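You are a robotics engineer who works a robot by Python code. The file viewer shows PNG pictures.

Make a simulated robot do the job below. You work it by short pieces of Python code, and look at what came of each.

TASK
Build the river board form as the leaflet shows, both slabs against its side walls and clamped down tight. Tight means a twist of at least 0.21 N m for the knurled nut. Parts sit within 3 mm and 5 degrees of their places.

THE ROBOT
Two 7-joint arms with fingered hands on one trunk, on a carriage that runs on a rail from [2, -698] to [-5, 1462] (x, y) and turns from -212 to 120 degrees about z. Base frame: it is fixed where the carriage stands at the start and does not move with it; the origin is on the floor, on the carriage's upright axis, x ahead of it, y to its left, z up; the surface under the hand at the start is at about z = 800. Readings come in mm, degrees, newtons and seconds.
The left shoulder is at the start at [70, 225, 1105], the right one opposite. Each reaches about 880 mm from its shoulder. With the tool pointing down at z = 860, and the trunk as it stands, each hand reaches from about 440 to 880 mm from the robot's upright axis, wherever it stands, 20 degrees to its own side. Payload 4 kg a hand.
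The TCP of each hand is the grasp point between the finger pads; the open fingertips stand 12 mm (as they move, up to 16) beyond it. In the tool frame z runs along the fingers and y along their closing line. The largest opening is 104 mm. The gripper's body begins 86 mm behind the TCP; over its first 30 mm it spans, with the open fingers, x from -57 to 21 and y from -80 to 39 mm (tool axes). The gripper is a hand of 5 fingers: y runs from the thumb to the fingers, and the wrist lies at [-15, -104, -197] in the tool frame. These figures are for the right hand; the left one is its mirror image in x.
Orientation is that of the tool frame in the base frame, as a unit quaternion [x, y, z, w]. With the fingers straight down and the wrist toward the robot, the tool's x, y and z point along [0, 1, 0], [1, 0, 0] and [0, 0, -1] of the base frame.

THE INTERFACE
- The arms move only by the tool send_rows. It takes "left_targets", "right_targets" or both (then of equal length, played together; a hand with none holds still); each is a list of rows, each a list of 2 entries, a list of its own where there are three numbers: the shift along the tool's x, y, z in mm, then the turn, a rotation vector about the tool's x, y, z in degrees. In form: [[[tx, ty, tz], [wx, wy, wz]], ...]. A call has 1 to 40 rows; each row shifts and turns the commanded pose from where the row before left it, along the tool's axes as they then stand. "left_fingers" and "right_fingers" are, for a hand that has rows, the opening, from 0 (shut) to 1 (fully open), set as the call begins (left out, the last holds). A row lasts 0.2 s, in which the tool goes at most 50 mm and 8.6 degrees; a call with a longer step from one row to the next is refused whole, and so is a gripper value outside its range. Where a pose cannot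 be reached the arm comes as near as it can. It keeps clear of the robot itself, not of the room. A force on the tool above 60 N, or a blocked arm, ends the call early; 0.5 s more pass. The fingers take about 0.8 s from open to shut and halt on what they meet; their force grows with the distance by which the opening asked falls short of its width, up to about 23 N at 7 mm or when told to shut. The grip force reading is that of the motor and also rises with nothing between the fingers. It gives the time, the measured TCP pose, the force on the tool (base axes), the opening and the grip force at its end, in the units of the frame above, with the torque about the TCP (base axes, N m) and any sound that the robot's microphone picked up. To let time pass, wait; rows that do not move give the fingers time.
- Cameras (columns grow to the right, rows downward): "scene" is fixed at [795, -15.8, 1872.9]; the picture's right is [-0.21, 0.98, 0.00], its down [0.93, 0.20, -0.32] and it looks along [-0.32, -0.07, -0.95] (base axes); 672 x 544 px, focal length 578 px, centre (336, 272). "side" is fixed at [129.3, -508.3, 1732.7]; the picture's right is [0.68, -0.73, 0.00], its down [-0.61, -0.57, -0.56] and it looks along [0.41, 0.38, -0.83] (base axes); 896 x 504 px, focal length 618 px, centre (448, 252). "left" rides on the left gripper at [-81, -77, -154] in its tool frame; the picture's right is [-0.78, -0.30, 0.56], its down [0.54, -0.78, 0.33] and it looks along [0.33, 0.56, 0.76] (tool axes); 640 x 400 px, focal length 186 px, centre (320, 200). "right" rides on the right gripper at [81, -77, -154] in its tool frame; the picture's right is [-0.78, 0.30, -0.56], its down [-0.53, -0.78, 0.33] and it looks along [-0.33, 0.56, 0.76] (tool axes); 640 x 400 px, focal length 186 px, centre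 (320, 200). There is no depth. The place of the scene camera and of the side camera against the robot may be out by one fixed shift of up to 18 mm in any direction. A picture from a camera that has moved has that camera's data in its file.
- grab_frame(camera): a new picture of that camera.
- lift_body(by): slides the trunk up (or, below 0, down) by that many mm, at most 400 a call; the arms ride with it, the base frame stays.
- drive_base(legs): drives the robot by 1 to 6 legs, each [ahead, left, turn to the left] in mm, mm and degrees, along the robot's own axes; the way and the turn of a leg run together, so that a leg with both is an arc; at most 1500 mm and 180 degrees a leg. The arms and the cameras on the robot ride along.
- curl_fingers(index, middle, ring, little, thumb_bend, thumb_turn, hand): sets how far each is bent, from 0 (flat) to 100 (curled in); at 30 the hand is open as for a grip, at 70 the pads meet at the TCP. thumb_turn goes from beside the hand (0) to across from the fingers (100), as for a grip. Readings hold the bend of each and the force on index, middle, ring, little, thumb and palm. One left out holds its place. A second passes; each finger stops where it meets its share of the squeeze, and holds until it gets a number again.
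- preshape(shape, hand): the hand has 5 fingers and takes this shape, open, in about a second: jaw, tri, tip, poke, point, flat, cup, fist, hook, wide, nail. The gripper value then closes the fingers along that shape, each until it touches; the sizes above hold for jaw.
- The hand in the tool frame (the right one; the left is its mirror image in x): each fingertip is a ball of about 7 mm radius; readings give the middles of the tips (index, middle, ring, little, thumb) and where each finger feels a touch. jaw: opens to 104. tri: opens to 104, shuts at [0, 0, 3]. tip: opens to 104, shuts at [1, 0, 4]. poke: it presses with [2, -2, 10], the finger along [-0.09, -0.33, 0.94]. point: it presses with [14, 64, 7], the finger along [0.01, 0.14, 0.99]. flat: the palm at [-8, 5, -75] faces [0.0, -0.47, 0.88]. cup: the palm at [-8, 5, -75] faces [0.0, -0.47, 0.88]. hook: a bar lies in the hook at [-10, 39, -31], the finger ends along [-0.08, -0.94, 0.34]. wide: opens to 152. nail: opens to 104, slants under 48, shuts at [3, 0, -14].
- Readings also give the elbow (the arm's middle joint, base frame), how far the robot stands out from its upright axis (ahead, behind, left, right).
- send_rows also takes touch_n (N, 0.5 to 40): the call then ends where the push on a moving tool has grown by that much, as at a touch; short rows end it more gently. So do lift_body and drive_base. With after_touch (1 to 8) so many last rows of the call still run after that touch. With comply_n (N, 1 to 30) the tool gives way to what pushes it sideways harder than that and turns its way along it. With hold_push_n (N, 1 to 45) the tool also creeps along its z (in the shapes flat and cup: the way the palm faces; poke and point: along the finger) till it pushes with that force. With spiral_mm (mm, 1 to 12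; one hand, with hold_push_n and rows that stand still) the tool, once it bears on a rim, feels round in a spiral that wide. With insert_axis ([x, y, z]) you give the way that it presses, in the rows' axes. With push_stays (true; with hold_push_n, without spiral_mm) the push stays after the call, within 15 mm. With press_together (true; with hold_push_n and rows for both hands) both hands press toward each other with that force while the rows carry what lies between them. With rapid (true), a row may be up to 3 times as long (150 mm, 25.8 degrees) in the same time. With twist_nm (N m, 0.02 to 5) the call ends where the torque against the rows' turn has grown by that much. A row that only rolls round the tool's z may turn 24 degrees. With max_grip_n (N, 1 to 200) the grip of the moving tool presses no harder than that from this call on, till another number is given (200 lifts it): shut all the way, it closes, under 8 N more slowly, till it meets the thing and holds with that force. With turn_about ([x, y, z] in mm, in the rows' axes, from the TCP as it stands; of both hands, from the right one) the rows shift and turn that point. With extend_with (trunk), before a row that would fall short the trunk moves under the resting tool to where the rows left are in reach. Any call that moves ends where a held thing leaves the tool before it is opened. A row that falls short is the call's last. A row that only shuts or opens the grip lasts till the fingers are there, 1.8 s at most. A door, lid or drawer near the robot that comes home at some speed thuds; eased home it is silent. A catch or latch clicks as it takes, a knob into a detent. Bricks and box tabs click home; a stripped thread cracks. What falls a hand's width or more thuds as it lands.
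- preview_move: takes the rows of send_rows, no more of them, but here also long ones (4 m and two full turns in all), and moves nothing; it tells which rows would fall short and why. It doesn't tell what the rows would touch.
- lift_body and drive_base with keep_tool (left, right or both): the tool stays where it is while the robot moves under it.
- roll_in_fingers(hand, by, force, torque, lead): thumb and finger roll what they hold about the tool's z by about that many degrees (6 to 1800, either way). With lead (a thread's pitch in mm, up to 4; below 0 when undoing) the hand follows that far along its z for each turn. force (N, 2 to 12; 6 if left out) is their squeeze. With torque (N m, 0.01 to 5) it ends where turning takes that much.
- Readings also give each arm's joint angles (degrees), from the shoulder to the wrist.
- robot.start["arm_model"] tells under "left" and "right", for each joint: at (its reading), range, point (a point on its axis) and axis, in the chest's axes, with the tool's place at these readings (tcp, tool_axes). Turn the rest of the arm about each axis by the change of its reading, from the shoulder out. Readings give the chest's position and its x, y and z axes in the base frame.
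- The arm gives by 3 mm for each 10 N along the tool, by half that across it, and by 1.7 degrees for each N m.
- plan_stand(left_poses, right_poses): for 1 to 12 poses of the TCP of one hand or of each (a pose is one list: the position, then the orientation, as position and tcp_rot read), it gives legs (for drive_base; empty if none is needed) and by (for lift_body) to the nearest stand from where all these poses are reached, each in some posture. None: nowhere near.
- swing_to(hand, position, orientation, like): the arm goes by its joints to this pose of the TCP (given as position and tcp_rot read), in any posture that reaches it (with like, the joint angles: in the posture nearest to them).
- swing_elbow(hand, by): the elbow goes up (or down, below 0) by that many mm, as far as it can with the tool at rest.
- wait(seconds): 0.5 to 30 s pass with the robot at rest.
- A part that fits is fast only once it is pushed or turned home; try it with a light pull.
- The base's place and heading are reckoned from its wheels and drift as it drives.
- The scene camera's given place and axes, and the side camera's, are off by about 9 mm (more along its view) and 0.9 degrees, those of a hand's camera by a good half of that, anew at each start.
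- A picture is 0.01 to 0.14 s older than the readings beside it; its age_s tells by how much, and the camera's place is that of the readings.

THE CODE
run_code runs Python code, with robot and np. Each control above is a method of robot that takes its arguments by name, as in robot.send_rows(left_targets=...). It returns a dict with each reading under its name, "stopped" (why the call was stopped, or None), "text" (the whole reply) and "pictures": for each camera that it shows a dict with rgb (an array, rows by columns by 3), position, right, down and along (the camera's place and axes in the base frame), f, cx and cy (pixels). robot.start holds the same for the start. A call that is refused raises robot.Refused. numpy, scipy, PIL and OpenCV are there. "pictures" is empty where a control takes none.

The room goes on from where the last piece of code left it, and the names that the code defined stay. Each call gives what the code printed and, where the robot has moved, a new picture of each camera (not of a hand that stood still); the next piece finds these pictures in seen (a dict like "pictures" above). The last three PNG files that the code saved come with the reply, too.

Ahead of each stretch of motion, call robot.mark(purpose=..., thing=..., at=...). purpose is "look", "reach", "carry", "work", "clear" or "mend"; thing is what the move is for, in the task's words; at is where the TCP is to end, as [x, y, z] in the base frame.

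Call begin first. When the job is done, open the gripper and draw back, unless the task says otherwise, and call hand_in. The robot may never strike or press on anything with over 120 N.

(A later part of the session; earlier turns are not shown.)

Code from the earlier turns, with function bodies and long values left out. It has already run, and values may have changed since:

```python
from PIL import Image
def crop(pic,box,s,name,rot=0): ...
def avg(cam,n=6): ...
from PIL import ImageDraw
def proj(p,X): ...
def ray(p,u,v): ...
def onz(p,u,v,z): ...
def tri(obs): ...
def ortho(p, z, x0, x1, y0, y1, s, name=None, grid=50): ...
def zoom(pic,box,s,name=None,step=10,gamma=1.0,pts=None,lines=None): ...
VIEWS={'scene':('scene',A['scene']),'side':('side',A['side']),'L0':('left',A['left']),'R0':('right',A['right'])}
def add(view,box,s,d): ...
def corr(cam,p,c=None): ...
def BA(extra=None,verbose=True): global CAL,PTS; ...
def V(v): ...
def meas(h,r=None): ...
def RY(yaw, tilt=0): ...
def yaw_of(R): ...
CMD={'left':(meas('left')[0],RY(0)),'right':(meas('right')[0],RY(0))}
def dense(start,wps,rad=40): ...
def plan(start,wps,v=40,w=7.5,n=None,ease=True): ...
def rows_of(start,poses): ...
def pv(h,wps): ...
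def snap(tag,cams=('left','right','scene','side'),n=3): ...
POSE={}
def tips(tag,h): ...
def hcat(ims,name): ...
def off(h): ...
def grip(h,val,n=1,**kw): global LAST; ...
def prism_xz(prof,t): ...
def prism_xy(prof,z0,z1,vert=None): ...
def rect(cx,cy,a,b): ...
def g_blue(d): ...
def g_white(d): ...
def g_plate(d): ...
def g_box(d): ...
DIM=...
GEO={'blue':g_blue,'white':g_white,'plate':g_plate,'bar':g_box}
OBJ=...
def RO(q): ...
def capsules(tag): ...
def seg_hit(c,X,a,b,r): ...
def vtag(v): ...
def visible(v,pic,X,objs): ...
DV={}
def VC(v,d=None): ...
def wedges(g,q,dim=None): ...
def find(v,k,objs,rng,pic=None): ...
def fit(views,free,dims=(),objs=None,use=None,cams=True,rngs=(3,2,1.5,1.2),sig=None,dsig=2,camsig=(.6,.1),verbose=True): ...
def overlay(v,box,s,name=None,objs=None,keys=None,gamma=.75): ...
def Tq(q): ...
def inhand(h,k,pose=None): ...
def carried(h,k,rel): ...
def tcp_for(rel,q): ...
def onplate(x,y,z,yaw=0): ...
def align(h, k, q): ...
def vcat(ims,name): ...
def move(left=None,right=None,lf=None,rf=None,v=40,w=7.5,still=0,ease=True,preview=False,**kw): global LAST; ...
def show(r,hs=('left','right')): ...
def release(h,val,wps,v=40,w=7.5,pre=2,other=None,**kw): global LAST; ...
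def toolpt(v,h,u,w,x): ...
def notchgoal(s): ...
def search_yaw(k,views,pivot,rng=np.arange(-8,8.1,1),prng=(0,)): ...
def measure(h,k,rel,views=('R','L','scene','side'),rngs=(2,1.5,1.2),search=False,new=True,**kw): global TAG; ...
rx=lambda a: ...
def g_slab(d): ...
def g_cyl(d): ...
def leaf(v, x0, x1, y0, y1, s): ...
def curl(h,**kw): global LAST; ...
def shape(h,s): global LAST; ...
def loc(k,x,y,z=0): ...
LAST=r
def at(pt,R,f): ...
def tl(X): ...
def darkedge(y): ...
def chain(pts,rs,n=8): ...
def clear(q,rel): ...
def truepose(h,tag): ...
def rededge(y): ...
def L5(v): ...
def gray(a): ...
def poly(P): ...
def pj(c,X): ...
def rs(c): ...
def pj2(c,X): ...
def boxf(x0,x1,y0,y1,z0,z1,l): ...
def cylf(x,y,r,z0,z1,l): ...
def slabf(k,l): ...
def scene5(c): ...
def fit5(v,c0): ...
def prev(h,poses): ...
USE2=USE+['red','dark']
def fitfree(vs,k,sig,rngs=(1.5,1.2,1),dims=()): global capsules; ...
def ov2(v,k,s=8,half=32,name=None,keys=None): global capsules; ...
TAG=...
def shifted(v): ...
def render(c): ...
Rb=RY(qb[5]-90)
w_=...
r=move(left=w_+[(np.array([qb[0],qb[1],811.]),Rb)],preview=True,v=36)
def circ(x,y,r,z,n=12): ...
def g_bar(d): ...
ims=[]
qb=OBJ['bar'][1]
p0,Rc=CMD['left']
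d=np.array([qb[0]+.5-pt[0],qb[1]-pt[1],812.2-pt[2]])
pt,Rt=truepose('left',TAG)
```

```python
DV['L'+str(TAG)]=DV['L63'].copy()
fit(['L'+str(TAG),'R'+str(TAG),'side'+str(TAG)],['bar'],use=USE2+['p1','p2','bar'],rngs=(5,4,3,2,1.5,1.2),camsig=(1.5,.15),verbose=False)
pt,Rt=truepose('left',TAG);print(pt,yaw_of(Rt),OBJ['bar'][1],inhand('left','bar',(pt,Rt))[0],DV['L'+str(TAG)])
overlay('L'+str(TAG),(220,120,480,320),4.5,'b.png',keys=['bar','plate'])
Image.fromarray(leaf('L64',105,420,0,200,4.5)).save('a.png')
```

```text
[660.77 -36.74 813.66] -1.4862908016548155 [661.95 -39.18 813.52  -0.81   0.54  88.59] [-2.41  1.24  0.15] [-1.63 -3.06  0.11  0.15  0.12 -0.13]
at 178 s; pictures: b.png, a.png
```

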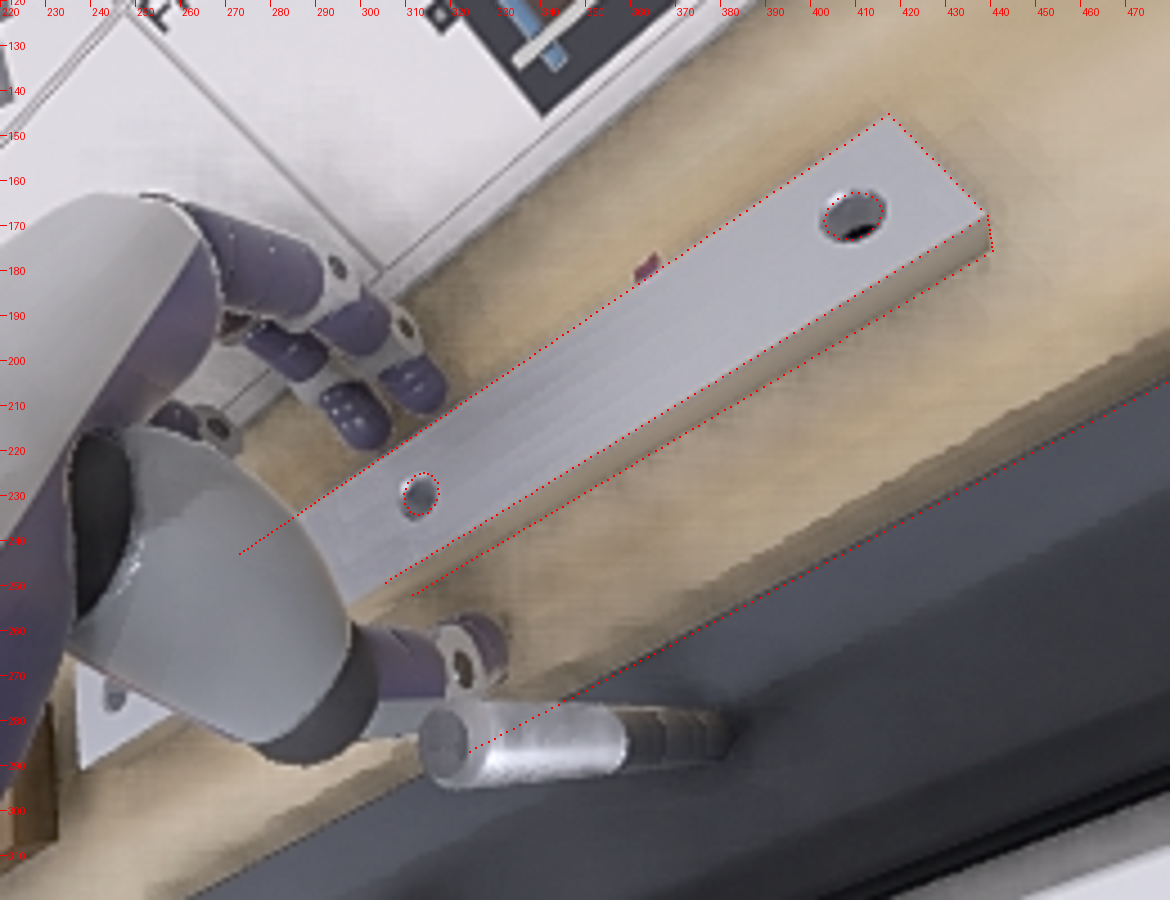

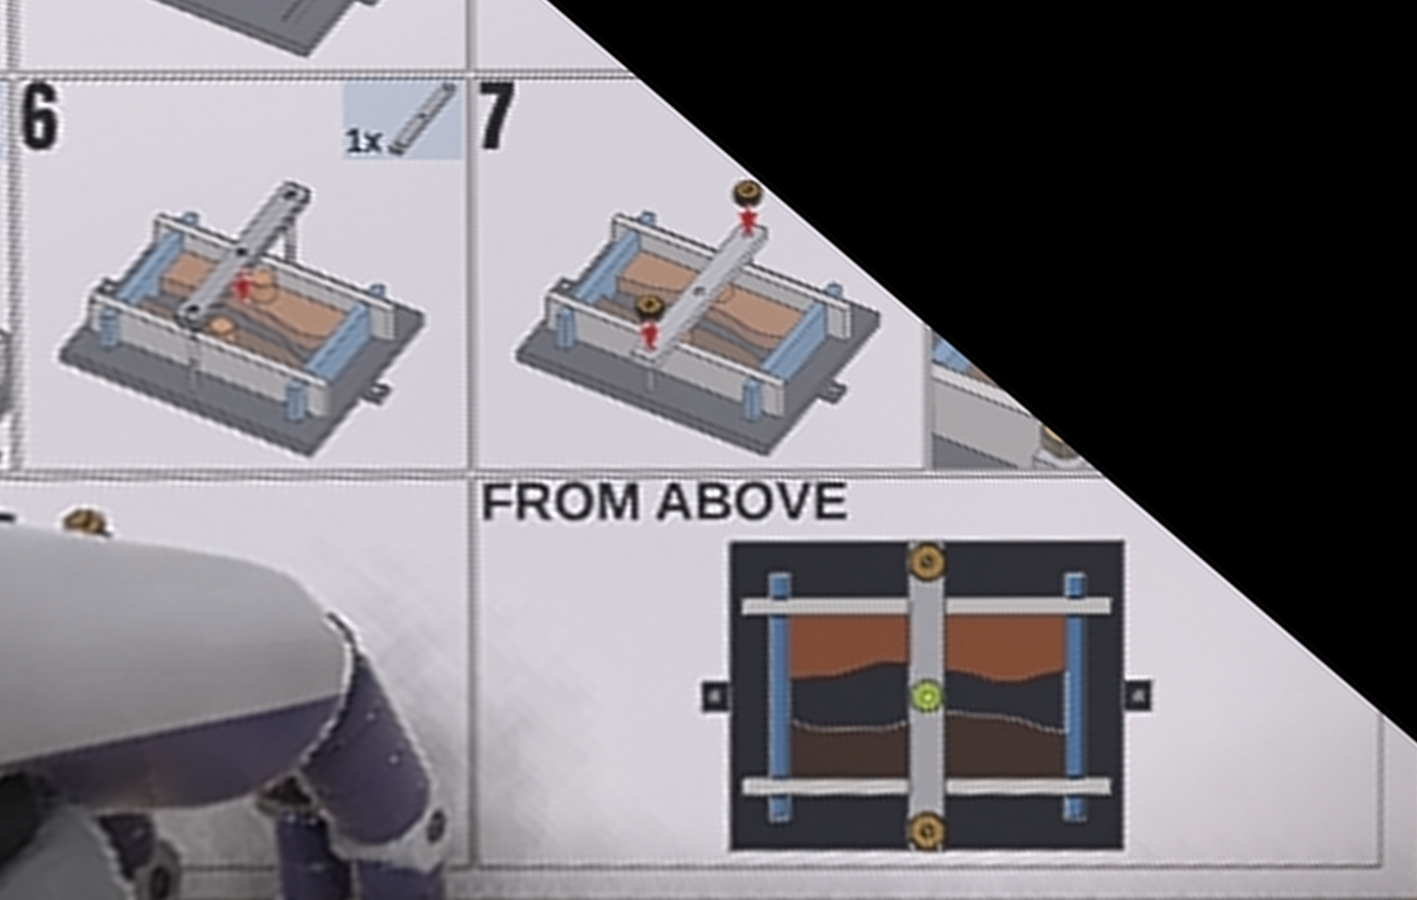

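```python
OBJ['bar'][1][:]=[660.8,-38.3,814.2,0,0,88.9]
p0,Rc=CMD['left']
move(left=[(p0+[0,-1.6,.7],Rc)],lf=0,v=2,ease=False,still=5,max_grip_n=13)
print(LAST['left_fingertips'],LAST['left_touch'])
def meas2(h,k,rel,use,prevL=None,sig=None,rngs=(3,2,1.5,1.2),verbose=False,camsig=(1.2,.12)):
    global TAG
    t0=TAG;TAG=max(POSE)+1;snap(TAG)
    if rel is not None: carried(h,k,rel)
    for c in('L','R','scene','side'):
        prev=[v for v in DV if v.rstrip('0123456789')==c]
        if prev: DV[c+str(TAG)]=DV[max(prev,key=vtag)].copy()
    vs=[c+str(TAG) for c in('L','R','scene','side')]
    fit(vs,[],use=use,rngs=(4,2.5),camsig=camsig,verbose=False)
    ks=[k] if isinstance(k,str) else k
    fit(vs,ks,use=use+[x for x in ks if x not in use],rngs=rngs,camsig=camsig,sig=sig,verbose=verbose)
    for x in ks: print(x,OBJ[x][1])
    return vs
USE3=USE2+['p1','p2']
vs=meas2('left','bar',None,USE3,verbose=True)
pt,Rt=truepose('left',TAG);rel=inhand('left','bar',(pt,Rt));print(rel[0])
overlay('L'+str(TAG),(220,120,480,320),4.5,'b.png',keys=['bar','plate'])
```

```text
t 180.2 stopped: 
left [657.4 -38.5 812.5] yaw -1.46 z [-0.24  0.08] F [-1.5, 0.5, 0.0] T [0.0, -0.01, 0.02] w 27.3 ff [3.5, 2.9, 0.0, 0.0, 7.7, 0.1] | cmd-meas [-0.86 -0.25  0.2 ]
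[[-8.7, 21.0, 4.7], [9.4, 20.8, 3.0], [25.4, -6.6, -57.1], [35.8, -7.5, -63.9], [0.0, -18.3, 2.8]] [[-8.9, 15.3, 4.2], [8.6, 15.0, 3.2], None, None, [-1.2, -13.0, 4.0]]
bar [659.71 -38.06 813.84   0.03   0.06  88.76] +- [0.17 0.14 0.34 0.51 0.21 0.1 ]
{'L65/plate': (162, 0.34), 'L65/b1': (24, 0.45), 'L65/b2': (4, 0.21), 'L65/w1': (383, 0.11), 'L65/p1': (20, 0.45), 'L65/bar': (154, 0.09), 'R65/plate': (289, 0.14), 'R65/b1': (143, 0.07), 'R65/b2': (146, 0.16), 'R65/w1': (144, 0.13), 'R65/w2': (161, 0.19), 'R65/red': (104, 0.12), 'R65/dark': (110, 0.25), 'R65/p1': (36, 0.11), 'R65/p2': (36, 0.19), 'R65/bar': (72, 0.14), 'scene65/plate': (218, 0.18), 'scene65/b1': (11, 0.12), 'scene65/b2': (99, 0.08), 'scene65/w1': (68, 0.07), 'scene65/w2': (108, 0.08), 'scene65/red': (17, 0.2), 'scene65/dark': (72, 0.09), 'scene65/p1': (1, 0.92), 'scene65/p2': (37, 0.1), 'scene65/bar': (68, 0.08), 'side65/plate': (273, 0.07), 'side65/b1': (90, 0.07), 'side65/b2': (82, 0.07), 'side65/w1': (108, 0.05), 'side65/w2': (197, 0.04), 'side65/red': (114, 0.09), 'side65/dark': (45, 0.11), 'side65/p1': (35, 0.15), 'side65/p2': (32, 0.18), 'side65/bar': (72, 0.12)}
{'L65': array([ 0.97, -2.13, -0.3 ,  0.11,  0.04, -0.02]), 'R65': array([-1.18,  1.12, -0.27,  0.12, -0.1 ,  0.09]), 'scene65': array([-0.11,  0.28, -0.14,  0.01,  0.02,  0.02]), 'side65': array([-0.91, -0.23,  0.39,  0.01,  0.03, -0.04])}
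bar [659.71 -38.06 813.84   0.03   0.06  88.76]
[ 2.79  0.83 -0.96]
at 180 s; pictures: scene, left, side, b.png
```

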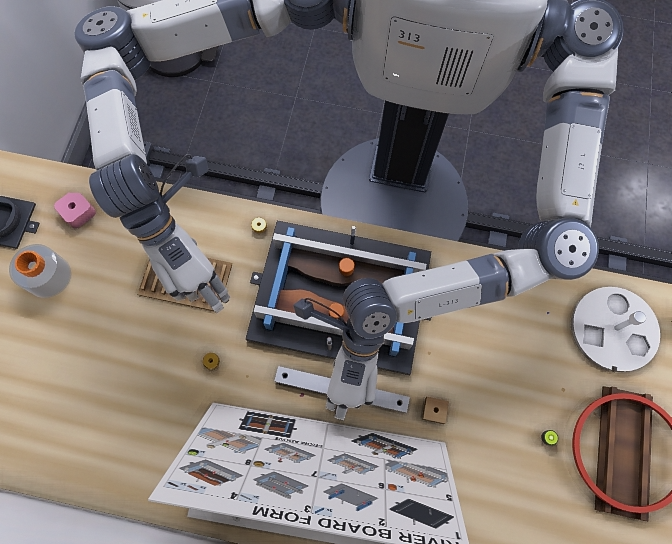

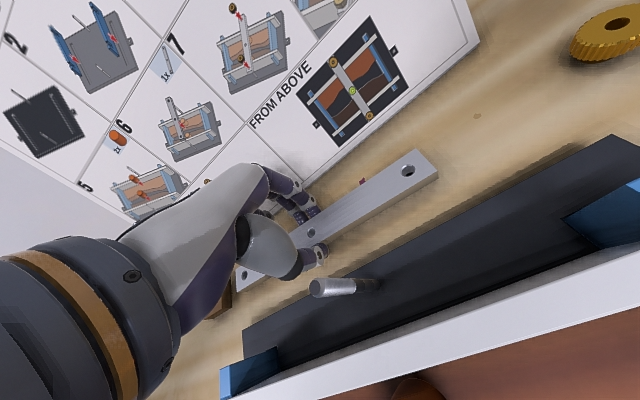

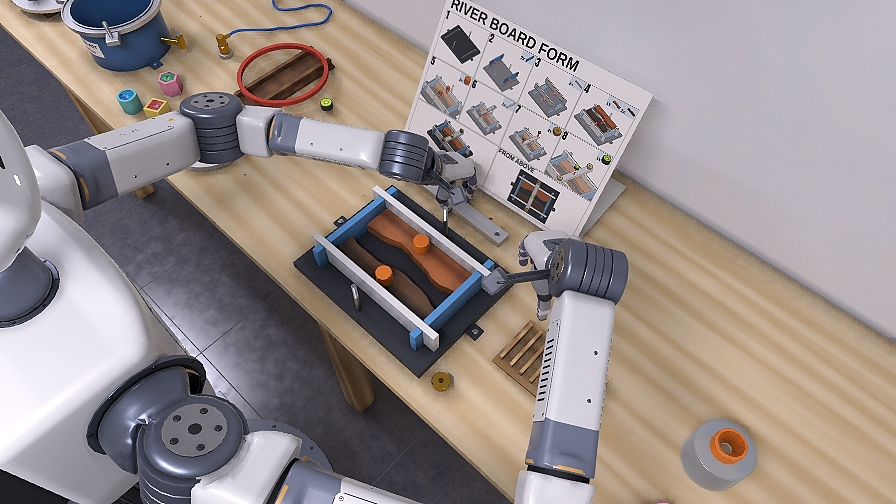

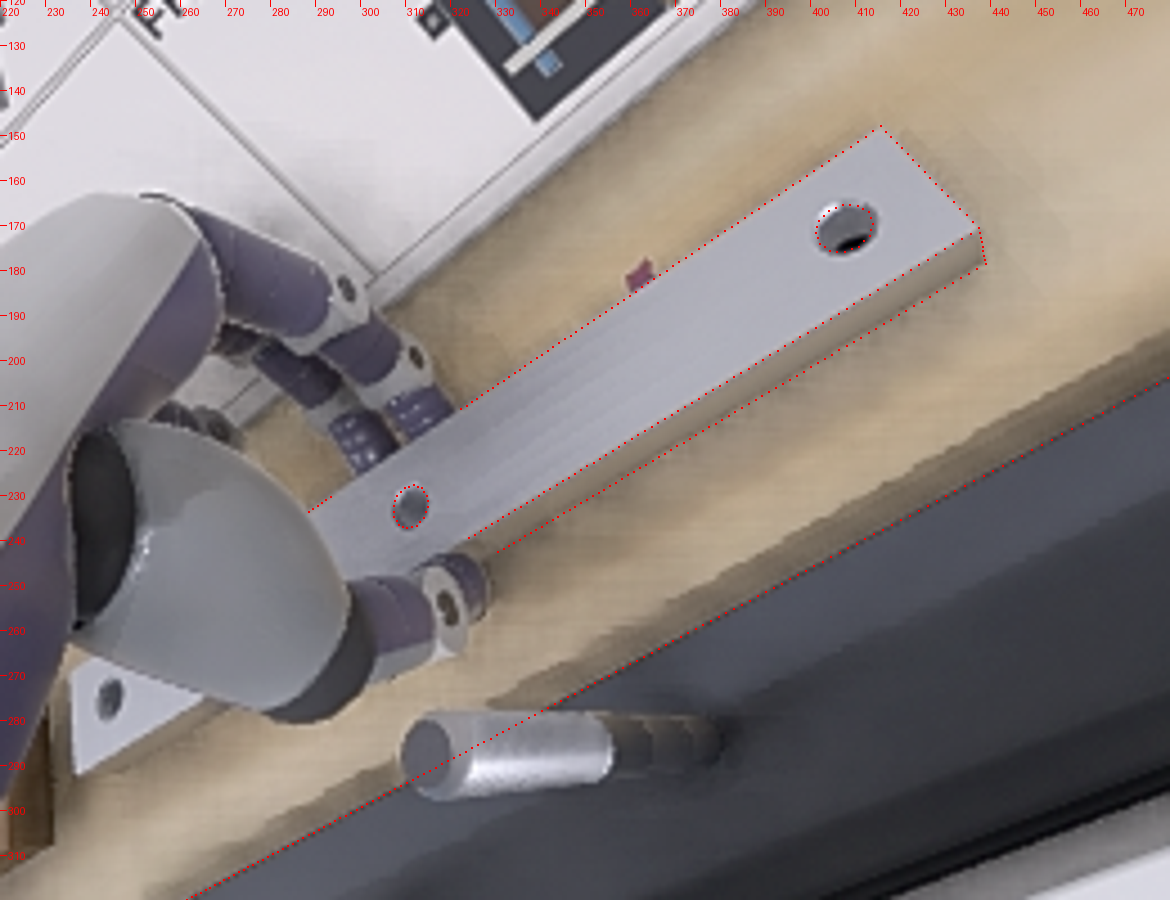

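```python
rel=inhand('left','bar');print(rel[0])
p0,Rc=CMD['left']
tq=[485.5,-75.9,921,0,0,0]
tp,tR=tcp_for(rel,tq);print(tp,yaw_of(tR))
w_=[(p0+[0,0,125],Rc,45),(np.array([510,-70,940.]),RY(-82),20),(tp+[-1.5,-1,0],tR)]
r=move(left=w_+[(tp-[0,0,48],tR)],preview=True)
if r['text'].startswith('every row'):
    robot.mark(purpose='carry',thing='bar',at=[tp[0],tp[1],873])
    move(left=w_,v=24,w=5.5)
    vs=meas2('left','bar',rel,USE3,rngs=(6,4,3,2,1.5,1.2),verbose=True)
    overlay('L'+str(TAG),(200,60,560,400),3.3,'a.png',keys=['bar','plate'])
    overlay('R'+str(TAG),(20,0,340,200),4,'b.png',keys=['bar','plate'])
    overlay('side'+str(TAG),(280,150,540,370),4.5,'c.png',keys=['bar','plate'])
```

```text
[ 0.5   2.3  -1.35]
[485.02 -73.6  919.65] -90.22228147187187
18 every row is in reach
left fingertips at the last pose, as now bent (base frame): [[477.0, -93.0, 868.0], [495.0, -94.0, 869.0], [512.0, -66.0, 930.0], [523.0, -65.0, 936.0], [487.0, -55.0, 869.0]]
t 185.4 stopped: 
left [484.9 -72.2 920.2] yaw -90.34 z [0.12 0.23] F [0.2, -0.6, -3.0] T [-0.02, 0.02, -0.01] w 24.8 ff [5.6, 4.7, 0.0, 0.0, 10.4, 0.0] | cmd-meas [-1.38 -2.4  -0.55]
bar [486.11 -73.65 922.42   0.93   0.26  -0.98] +- [0.1  0.1  0.12 0.24 0.07 0.06]
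{'L66/plate': (227, 0.08), 'L66/b1': (176, 0.07), 'L66/b2': (67, 0.04), 'L66/w1': (85, 0.1), 'L66/w2': (206, 0.09), 'L66/red': (127, 0.12), 'L66/dark': (77, 0.13), 'L66/p1': (5, 0.04), 'L66/p2': (26, 0.22), 'L66/bar': (157, 0.14), 'R66/plate': (247, 0.14), 'R66/b1': (68, 0.09), 'R66/b2': (147, 0.16), 'R66/w1': (96, 0.15), 'R66/w2': (135, 0.19), 'R66/red': (64, 0.17), 'R66/dark': (81, 0.25), 'R66/p1': (35, 0.18), 'R66/p2': (36, 0.19), 'R66/bar': (288, 0.11), 'scene66/plate': (251, 0.27), 'scene66/b1': (45, 0.12), 'scene66/b2': (99, 0.09), 'scene66/w1': (170, 0.07), 'scene66/w2': (49, 0.08), 'scene66/red': (53, 0.12), 'scene66/dark': (28, 0.11), 'scene66/p1': (2, 0.16), 'scene66/bar': (70, 0.12), 'side66/plate': (253, 0.07), 'side66/b1': (65, 0.07), 'side66/b2': (82, 0.06), 'side66/w1': (51, 0.04), 'side66/w2': (170, 0.04), 'side66/red': (69, 0.09), 'side66/dark': (38, 0.12), 'side66/p1': (25, 0.18), 'side66/p2': (33, 0.24), 'side66/bar': (157, 0.07)}
{'L66': array([ 0.53, -1.01, -1.67, -0.04,  0.1 ,  0.05]), 'R66': array([-1.16,  1.1 , -0.2 ,  0.11, -0.1 ,  0.08]), 'scene66': array([ 0.04,  0.27, -0.23,  0.02,  0.02,  0.01]), 'side66': array([-0.81, -0.38,  0.46, -0.  ,  0.02, -0.02])}
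bar [486.11 -73.65 922.42   0.93   0.26  -0.98]
at 185 s; pictures: scene, left, side, a.png, b.png, c.png
```

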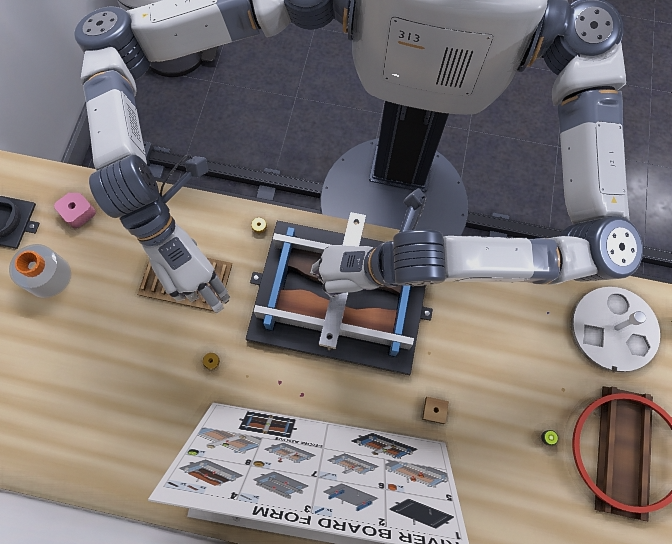

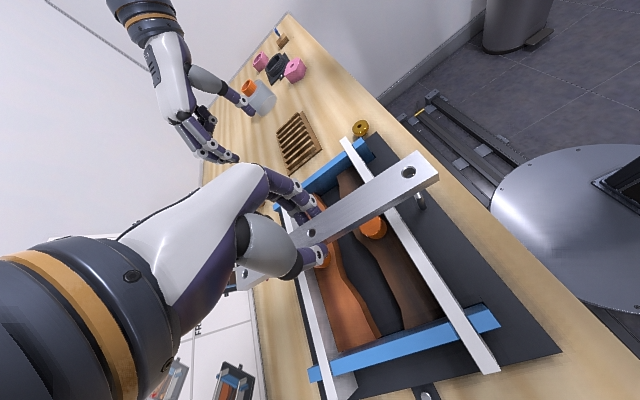

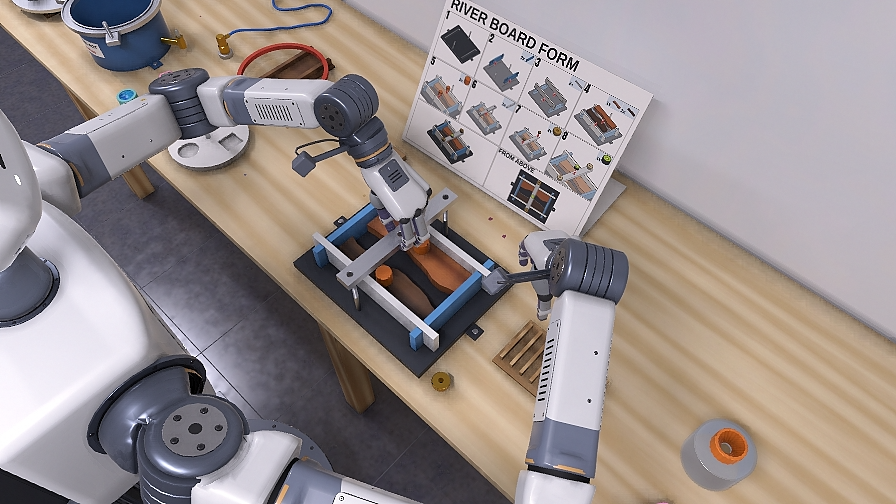

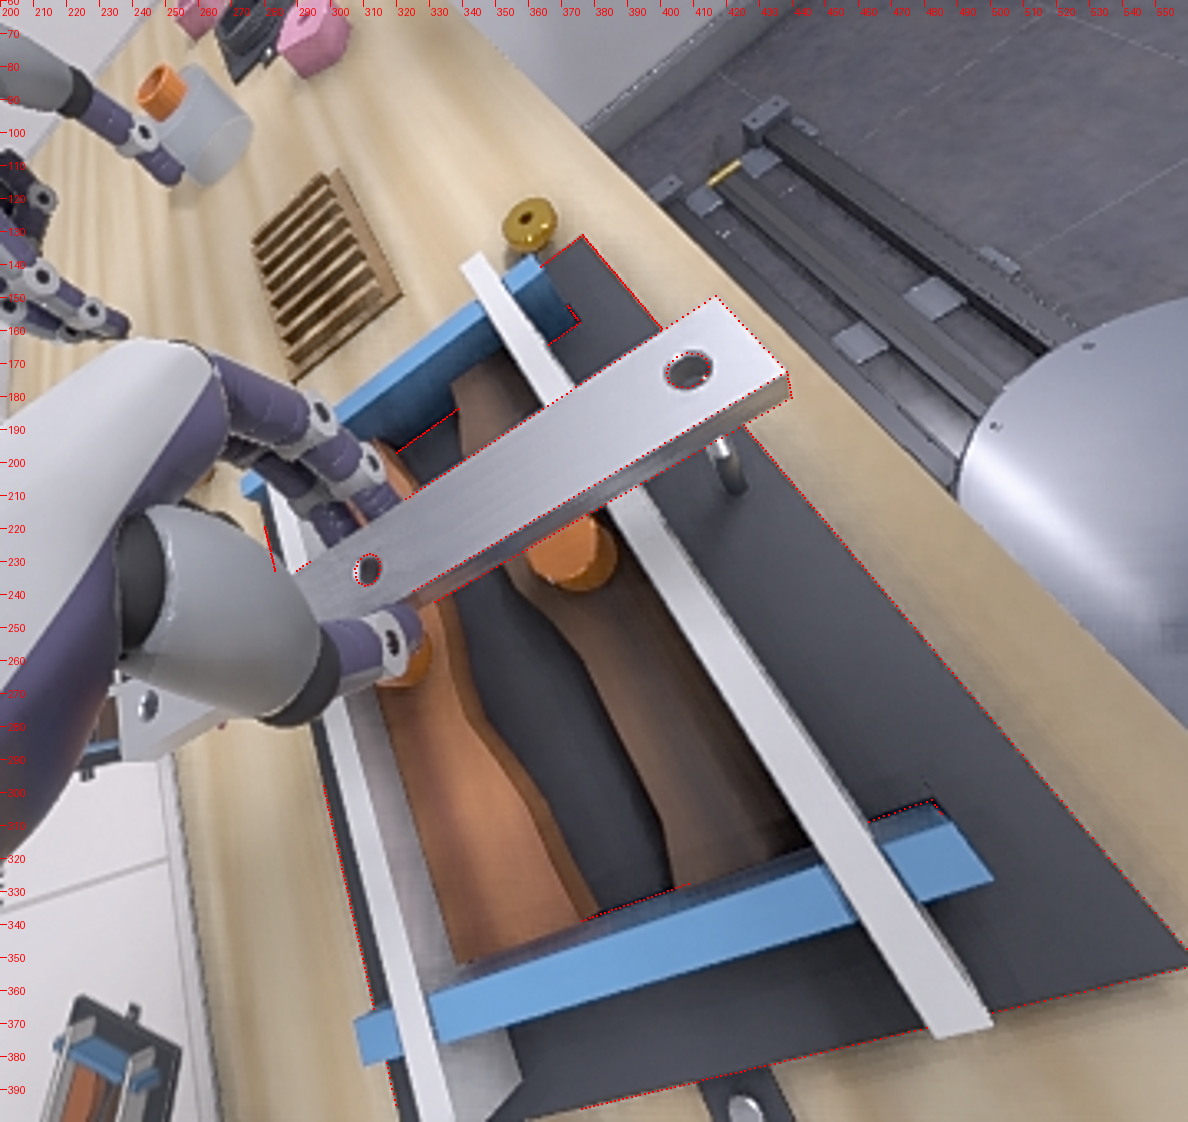

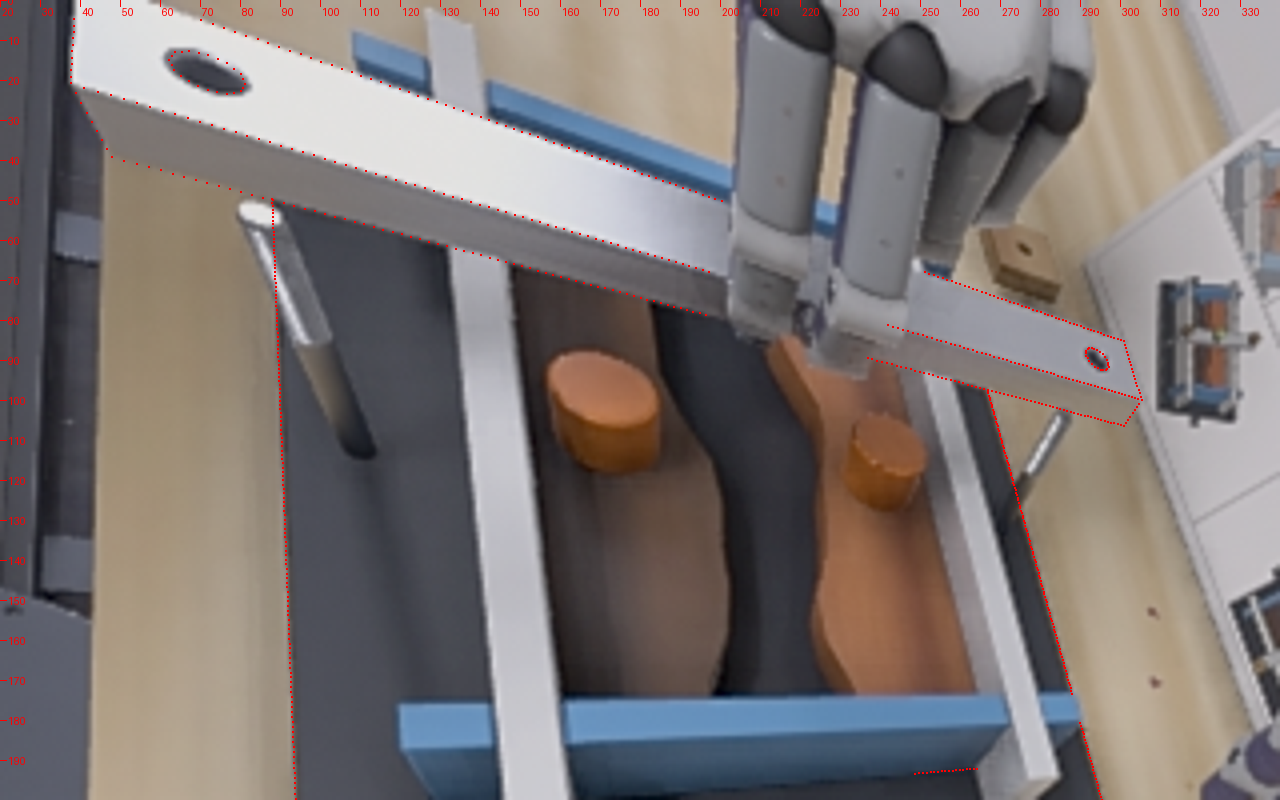

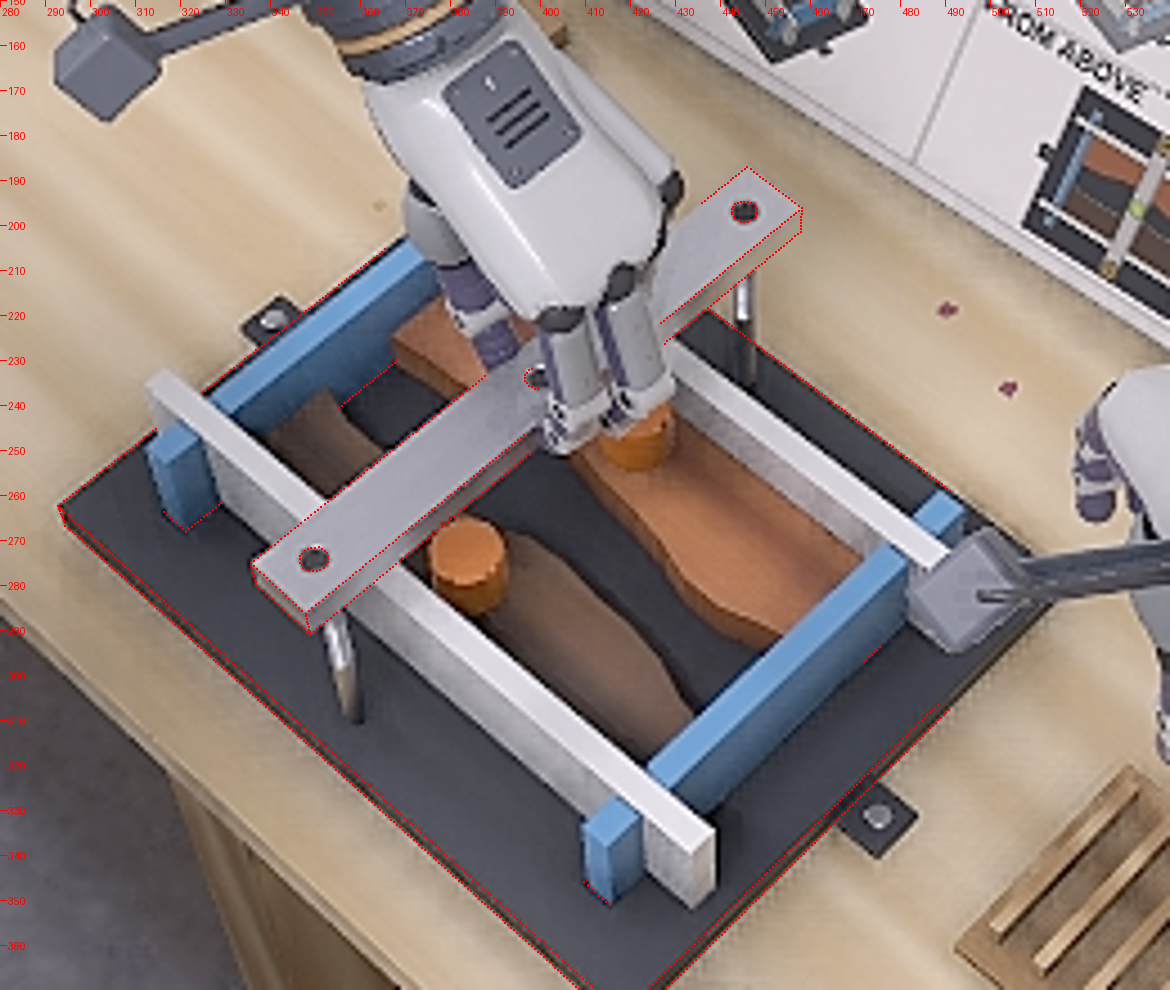

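```python
def holes():
    return [np.round(loc('bar',s_,0,-14)-[485.5+s_,-75.8,894.6],2) for s_ in(-106,106)]
wp,rel=align('left','bar',[485.5,-75.8,911.5,0.5,0,-0.05])
move(left=[wp],v=4,w=1)
vs=meas2('left','bar',rel,USE3);print(holes())
```

```text
t 186.7 stopped: 
left [482.6 -75.2 908.9] yaw -89.77 z [ 0.11 -0.11] F [0.0, -0.5, -2.0] T [0.01, 0.0, 0.01] w 24.8 ff [5.6, 4.8, 0.0, 0.0, 10.4, 0.0] | cmd-meas [ 0.29 -1.58 -0.18]
bar [485.09 -75.77 910.61   0.57   0.2   -0.42]
[array([-0.45,  0.96,  2.38]), array([-0.46, -0.61,  1.64])]
at 187 s; pictures: scene, left, side
```

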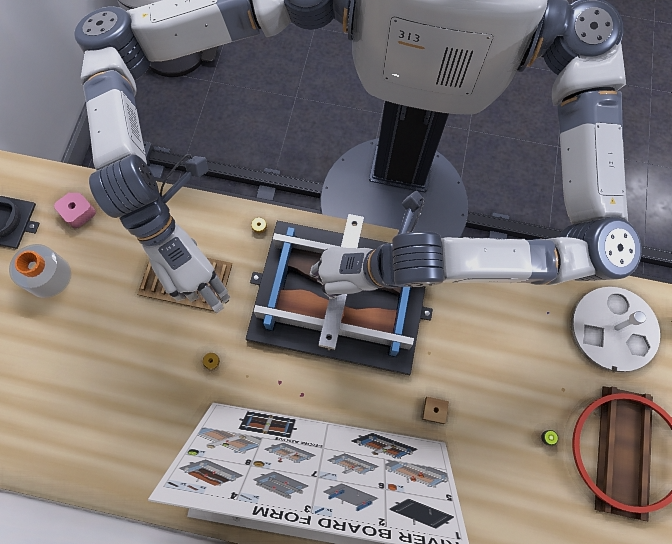

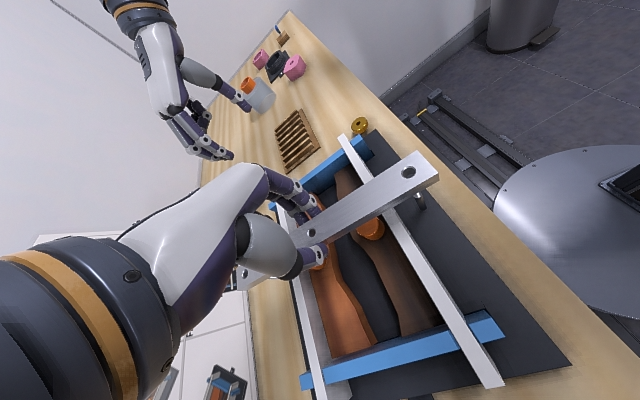

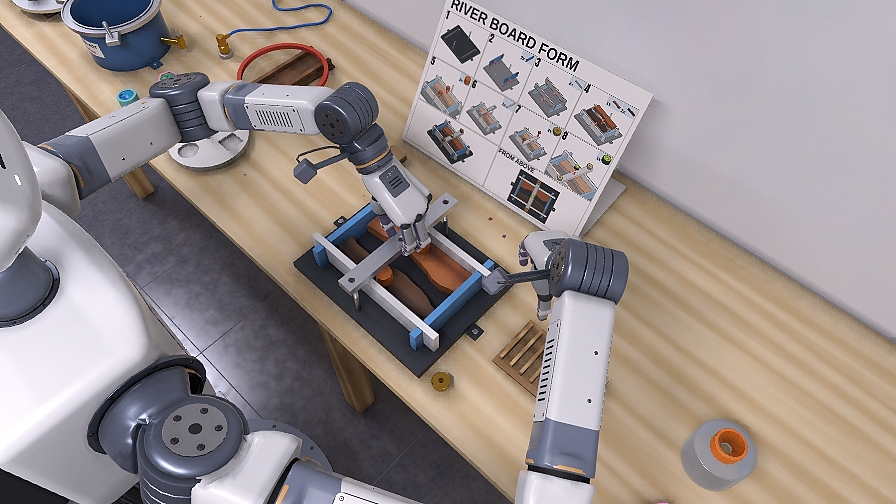

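```python
wp,rel=align('left','bar',[485.5,-75.95,909.8,0.5,0.1,-0.03])
move(left=[(wp[0],wp[1],.3),(wp[0]-[0,0,8.5],wp[1])],v=1.5,w=.3,touch_n=2.5,ease=False)
vs=meas2('left','bar',rel,USE3);print(holes())
```

```text
t 188.4 stopped: 
left [484.1 -75.4 899.1] yaw -89.20 z [ 0.12 -0.11] F [-0.1, 0.8, -2.3] T [0.0, -0.01, -0.01] w 24.8 ff [5.3, 5.0, 0.0, 0.1, 10.6, 0.0] | cmd-meas [-0.8  -1.58  0.31]
bar [486.   -76.4  901.6    0.55   0.09  -0.11]
[array([ 0.48, -0.27, -6.84]), array([ 0.48, -0.67, -7.17])]
at 188 s; pictures: scene, left, side
```

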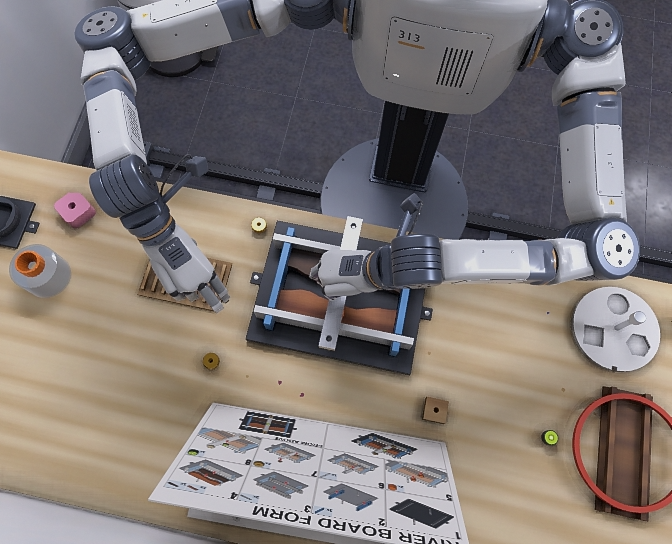

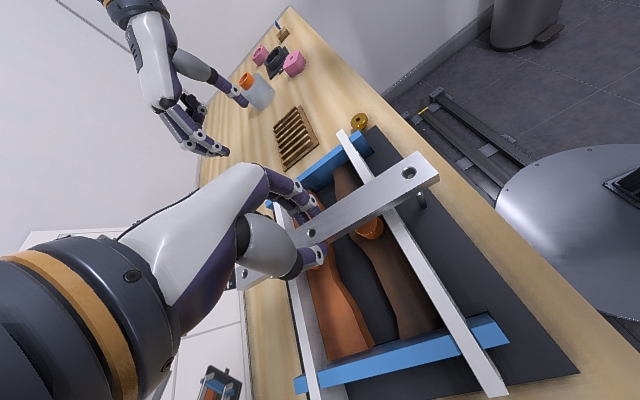

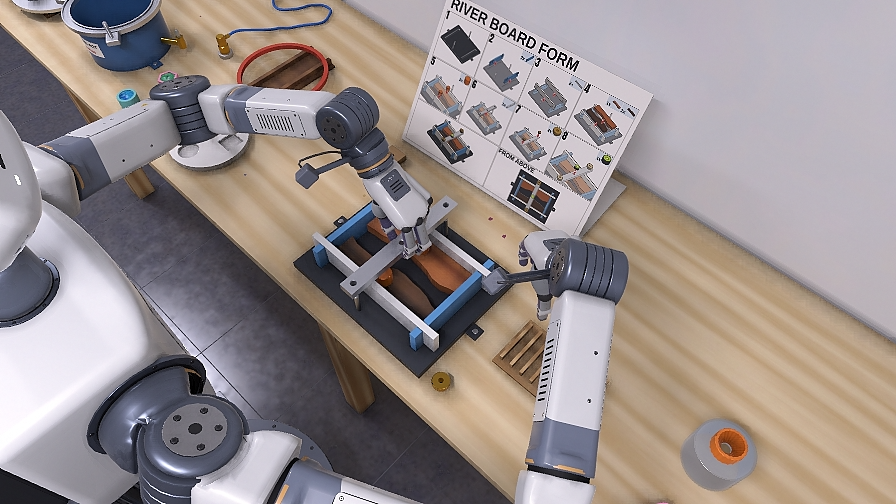

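```python
rel=inhand('left','bar');p0,Rc=CMD['left']
move(left=[(p0+[-.4,.3,-32],Rc)],v=4,touch_n=4,ease=False)
vs=meas2('left','bar',rel,USE3);print(holes())
overlay('L'+str(TAG),(200,60,560,400),3.3,'a.png',keys=['bar'])
overlay('R'+str(TAG),(20,0,340,200),4,'b.png',keys=['bar'])
```

```text
t 191.0 stopped: stopped in row 9 (left hand): the force on the tool changed by as much as was asked; the c
left [483.4 -74.9 871.8] yaw -89.31 z [ 0.12 -0.11] F [0.6, 0.6, 0.0] T [0.03, 0.02, -0.01] w 25.0 ff [5.8, 5.1, 0.0, 0.0, 10.9, 0.0] | cmd-meas [-0.45 -1.82 -0.01]
bar [485.44 -75.93 874.22   0.16   0.09   0.3 ]
[array([ -0.08,  -0.64, -34.21]), array([ -0.08,   0.47, -34.55])]
at 191 s; pictures: scene, left, side, a.png, b.png
```

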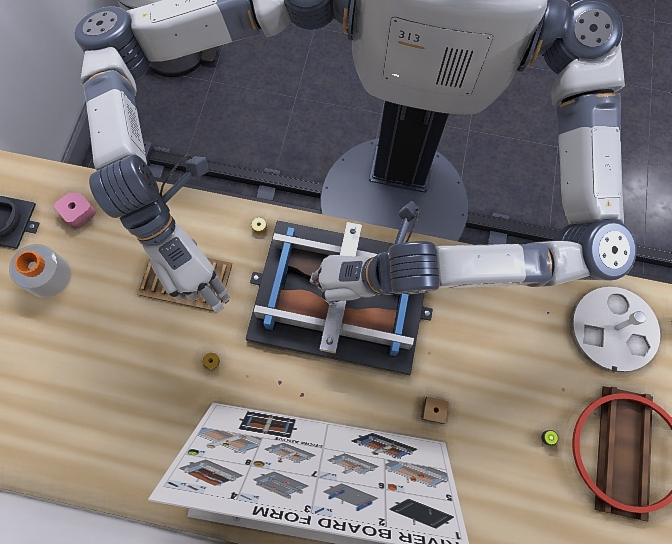

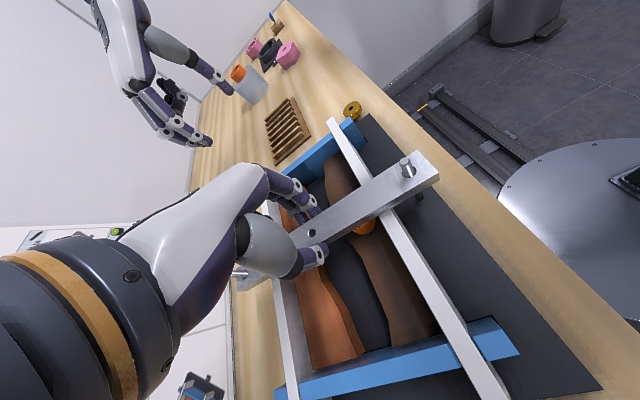

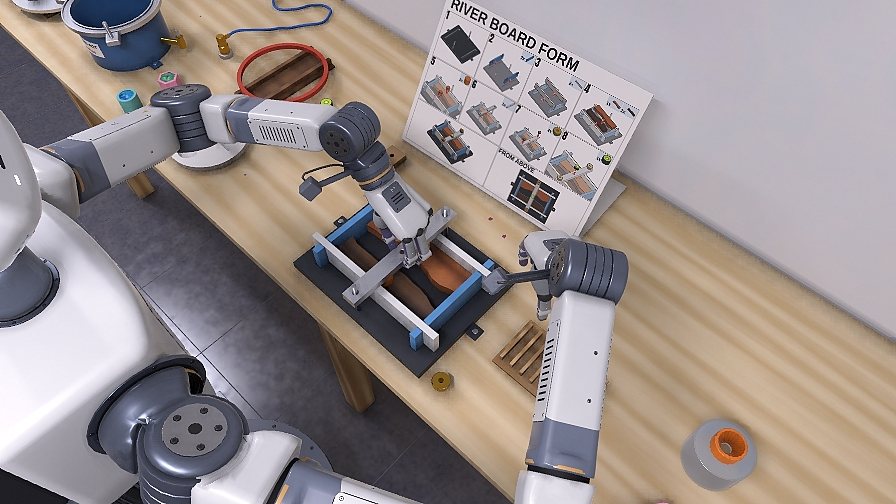

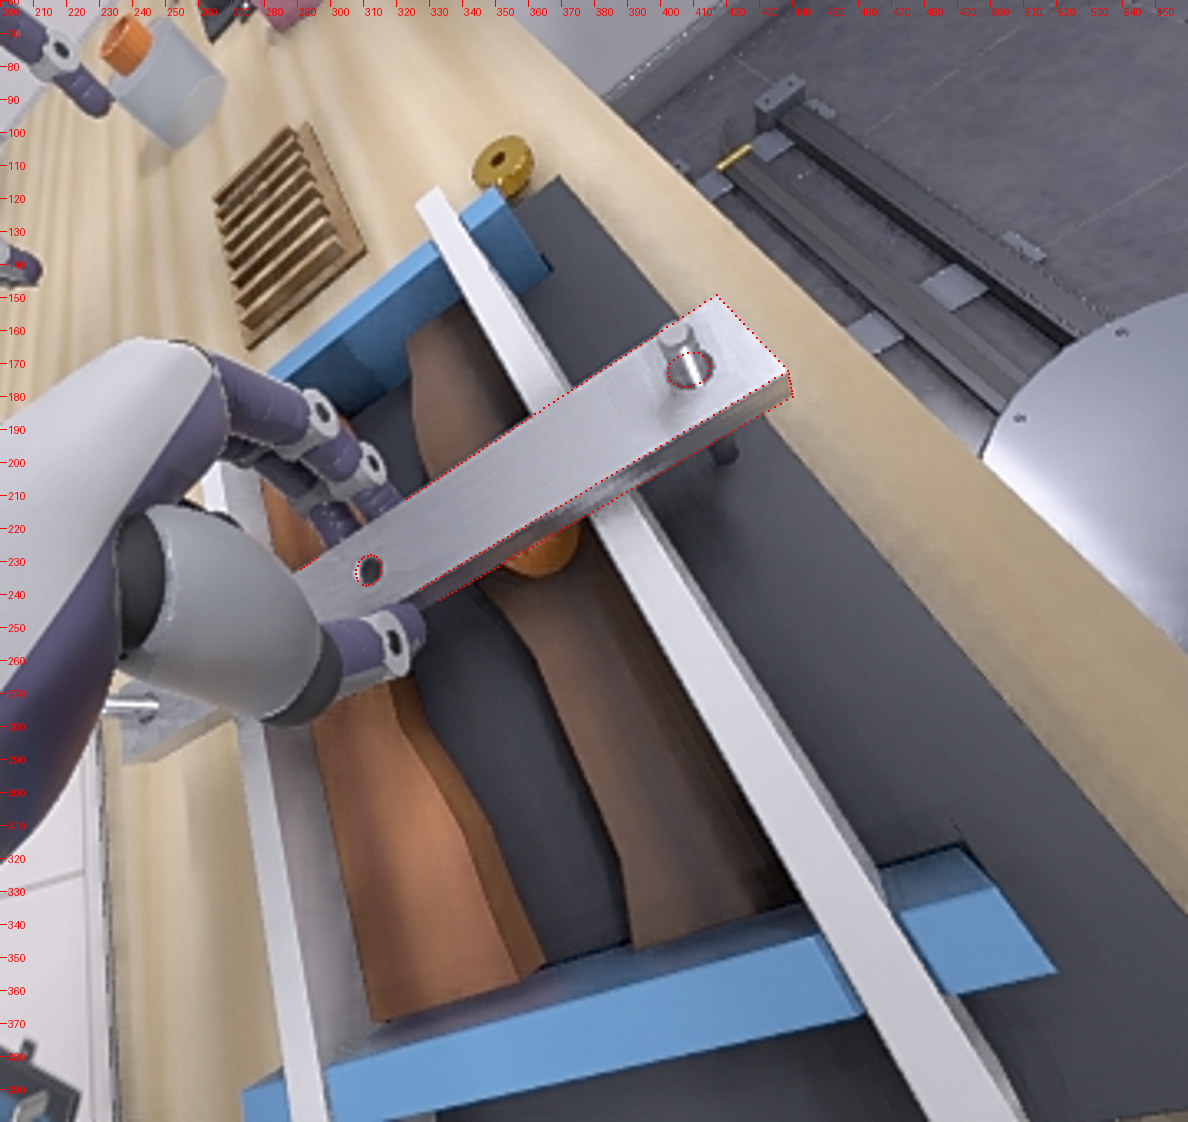

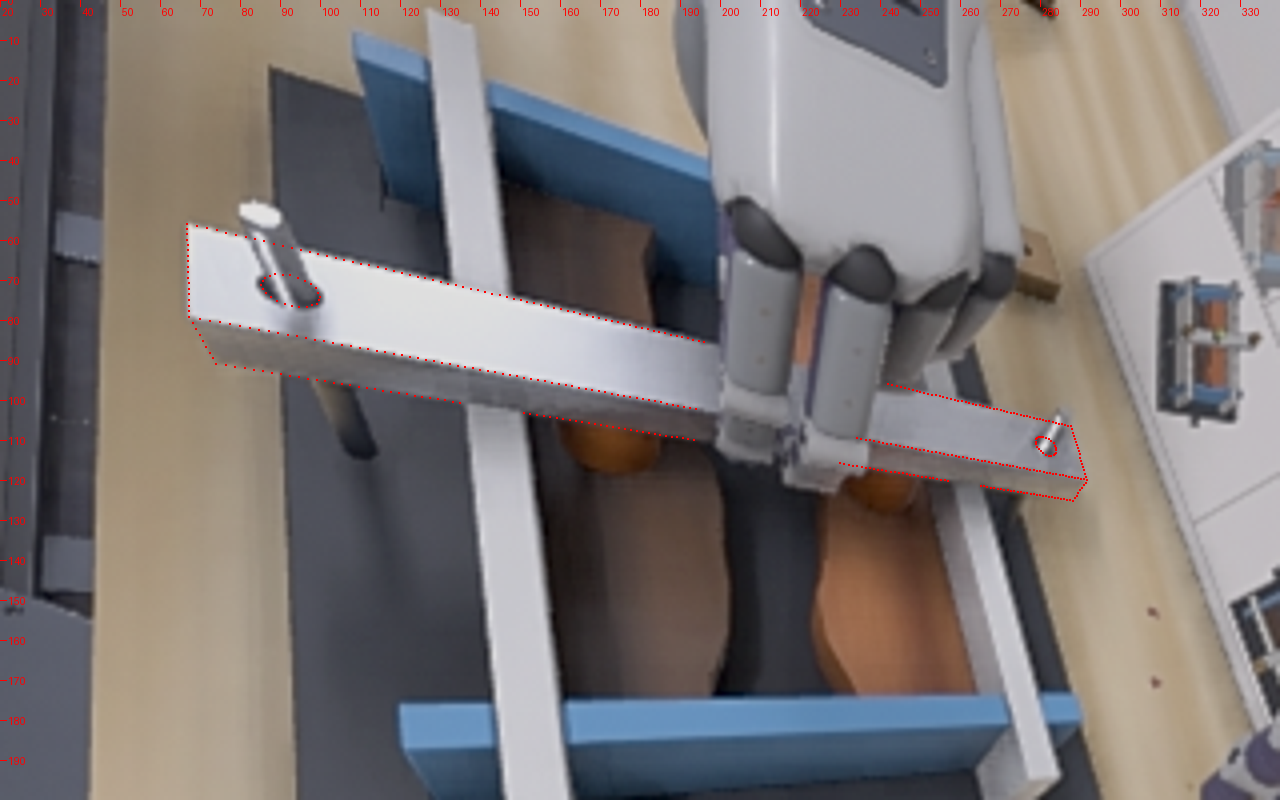

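```python
def near_views(P,n=10):
    L=[]
    for v in VIEWS:
        pic=VC(v);d=(np.array(P)-pic['position'])@np.array(pic['along'])
        if d<20: continue
        uv=proj(pic,[P])[0];H,W_=pic['rgb'].shape[:2]
        if 15<uv[0]<W_-15 and 15<uv[1]<H-15 and visible(v,pic,np.array([P],float),{})[0]: L.append((pic['f']/d,v))
    L.sort(reverse=True);return L[:n]
def tile(P,v,half=24,size=300,lines=None,gamma=.8):
    pic=VC(v);u=proj(pic,[P])[0];d=(np.array(P)-pic['position'])@np.array(pic['along']);h=int(half*pic['f']/d*(1+np.hypot(u[0]-pic['cx'],u[1]-pic['cy'])/pic['f']*.4))+1
    im=zoom(pic,(int(u[0])-h,int(u[1])-h,int(u[0])+h,int(u[1])+h),size/2/h,gamma=gamma,lines=[proj(pic,l) for l in lines] if lines else None).resize((size,size));ImageDraw.Draw(im).text((size-40,size-12),v,fill=(0,0,255));return im
def sheet(ims,n,name):
    ims=[np.array(i) for i in ims];ims+=[ims[0]*0]*(-len(ims)%n);Image.fromarray(np.vstack([np.hstack(ims[i:i+n]) for i in range(0,len(ims),n)])).save(name)
NA=[380.2,-263.3,812];NB=[659.4,-281.9,812];LV=[666.8,337.4,812]
sheet([tile(P,v) for P in(NA,NB) for _,v in near_views(P,10)],5,'a.png')
sheet([tile(LV,v) for _,v in near_views(LV,60)[:10]]+[tile(LV,v) for v in('R56','R63','R49','R19','L52')],5,'b.png')
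```

```text
at 191 s; pictures: a.png, b.png
```

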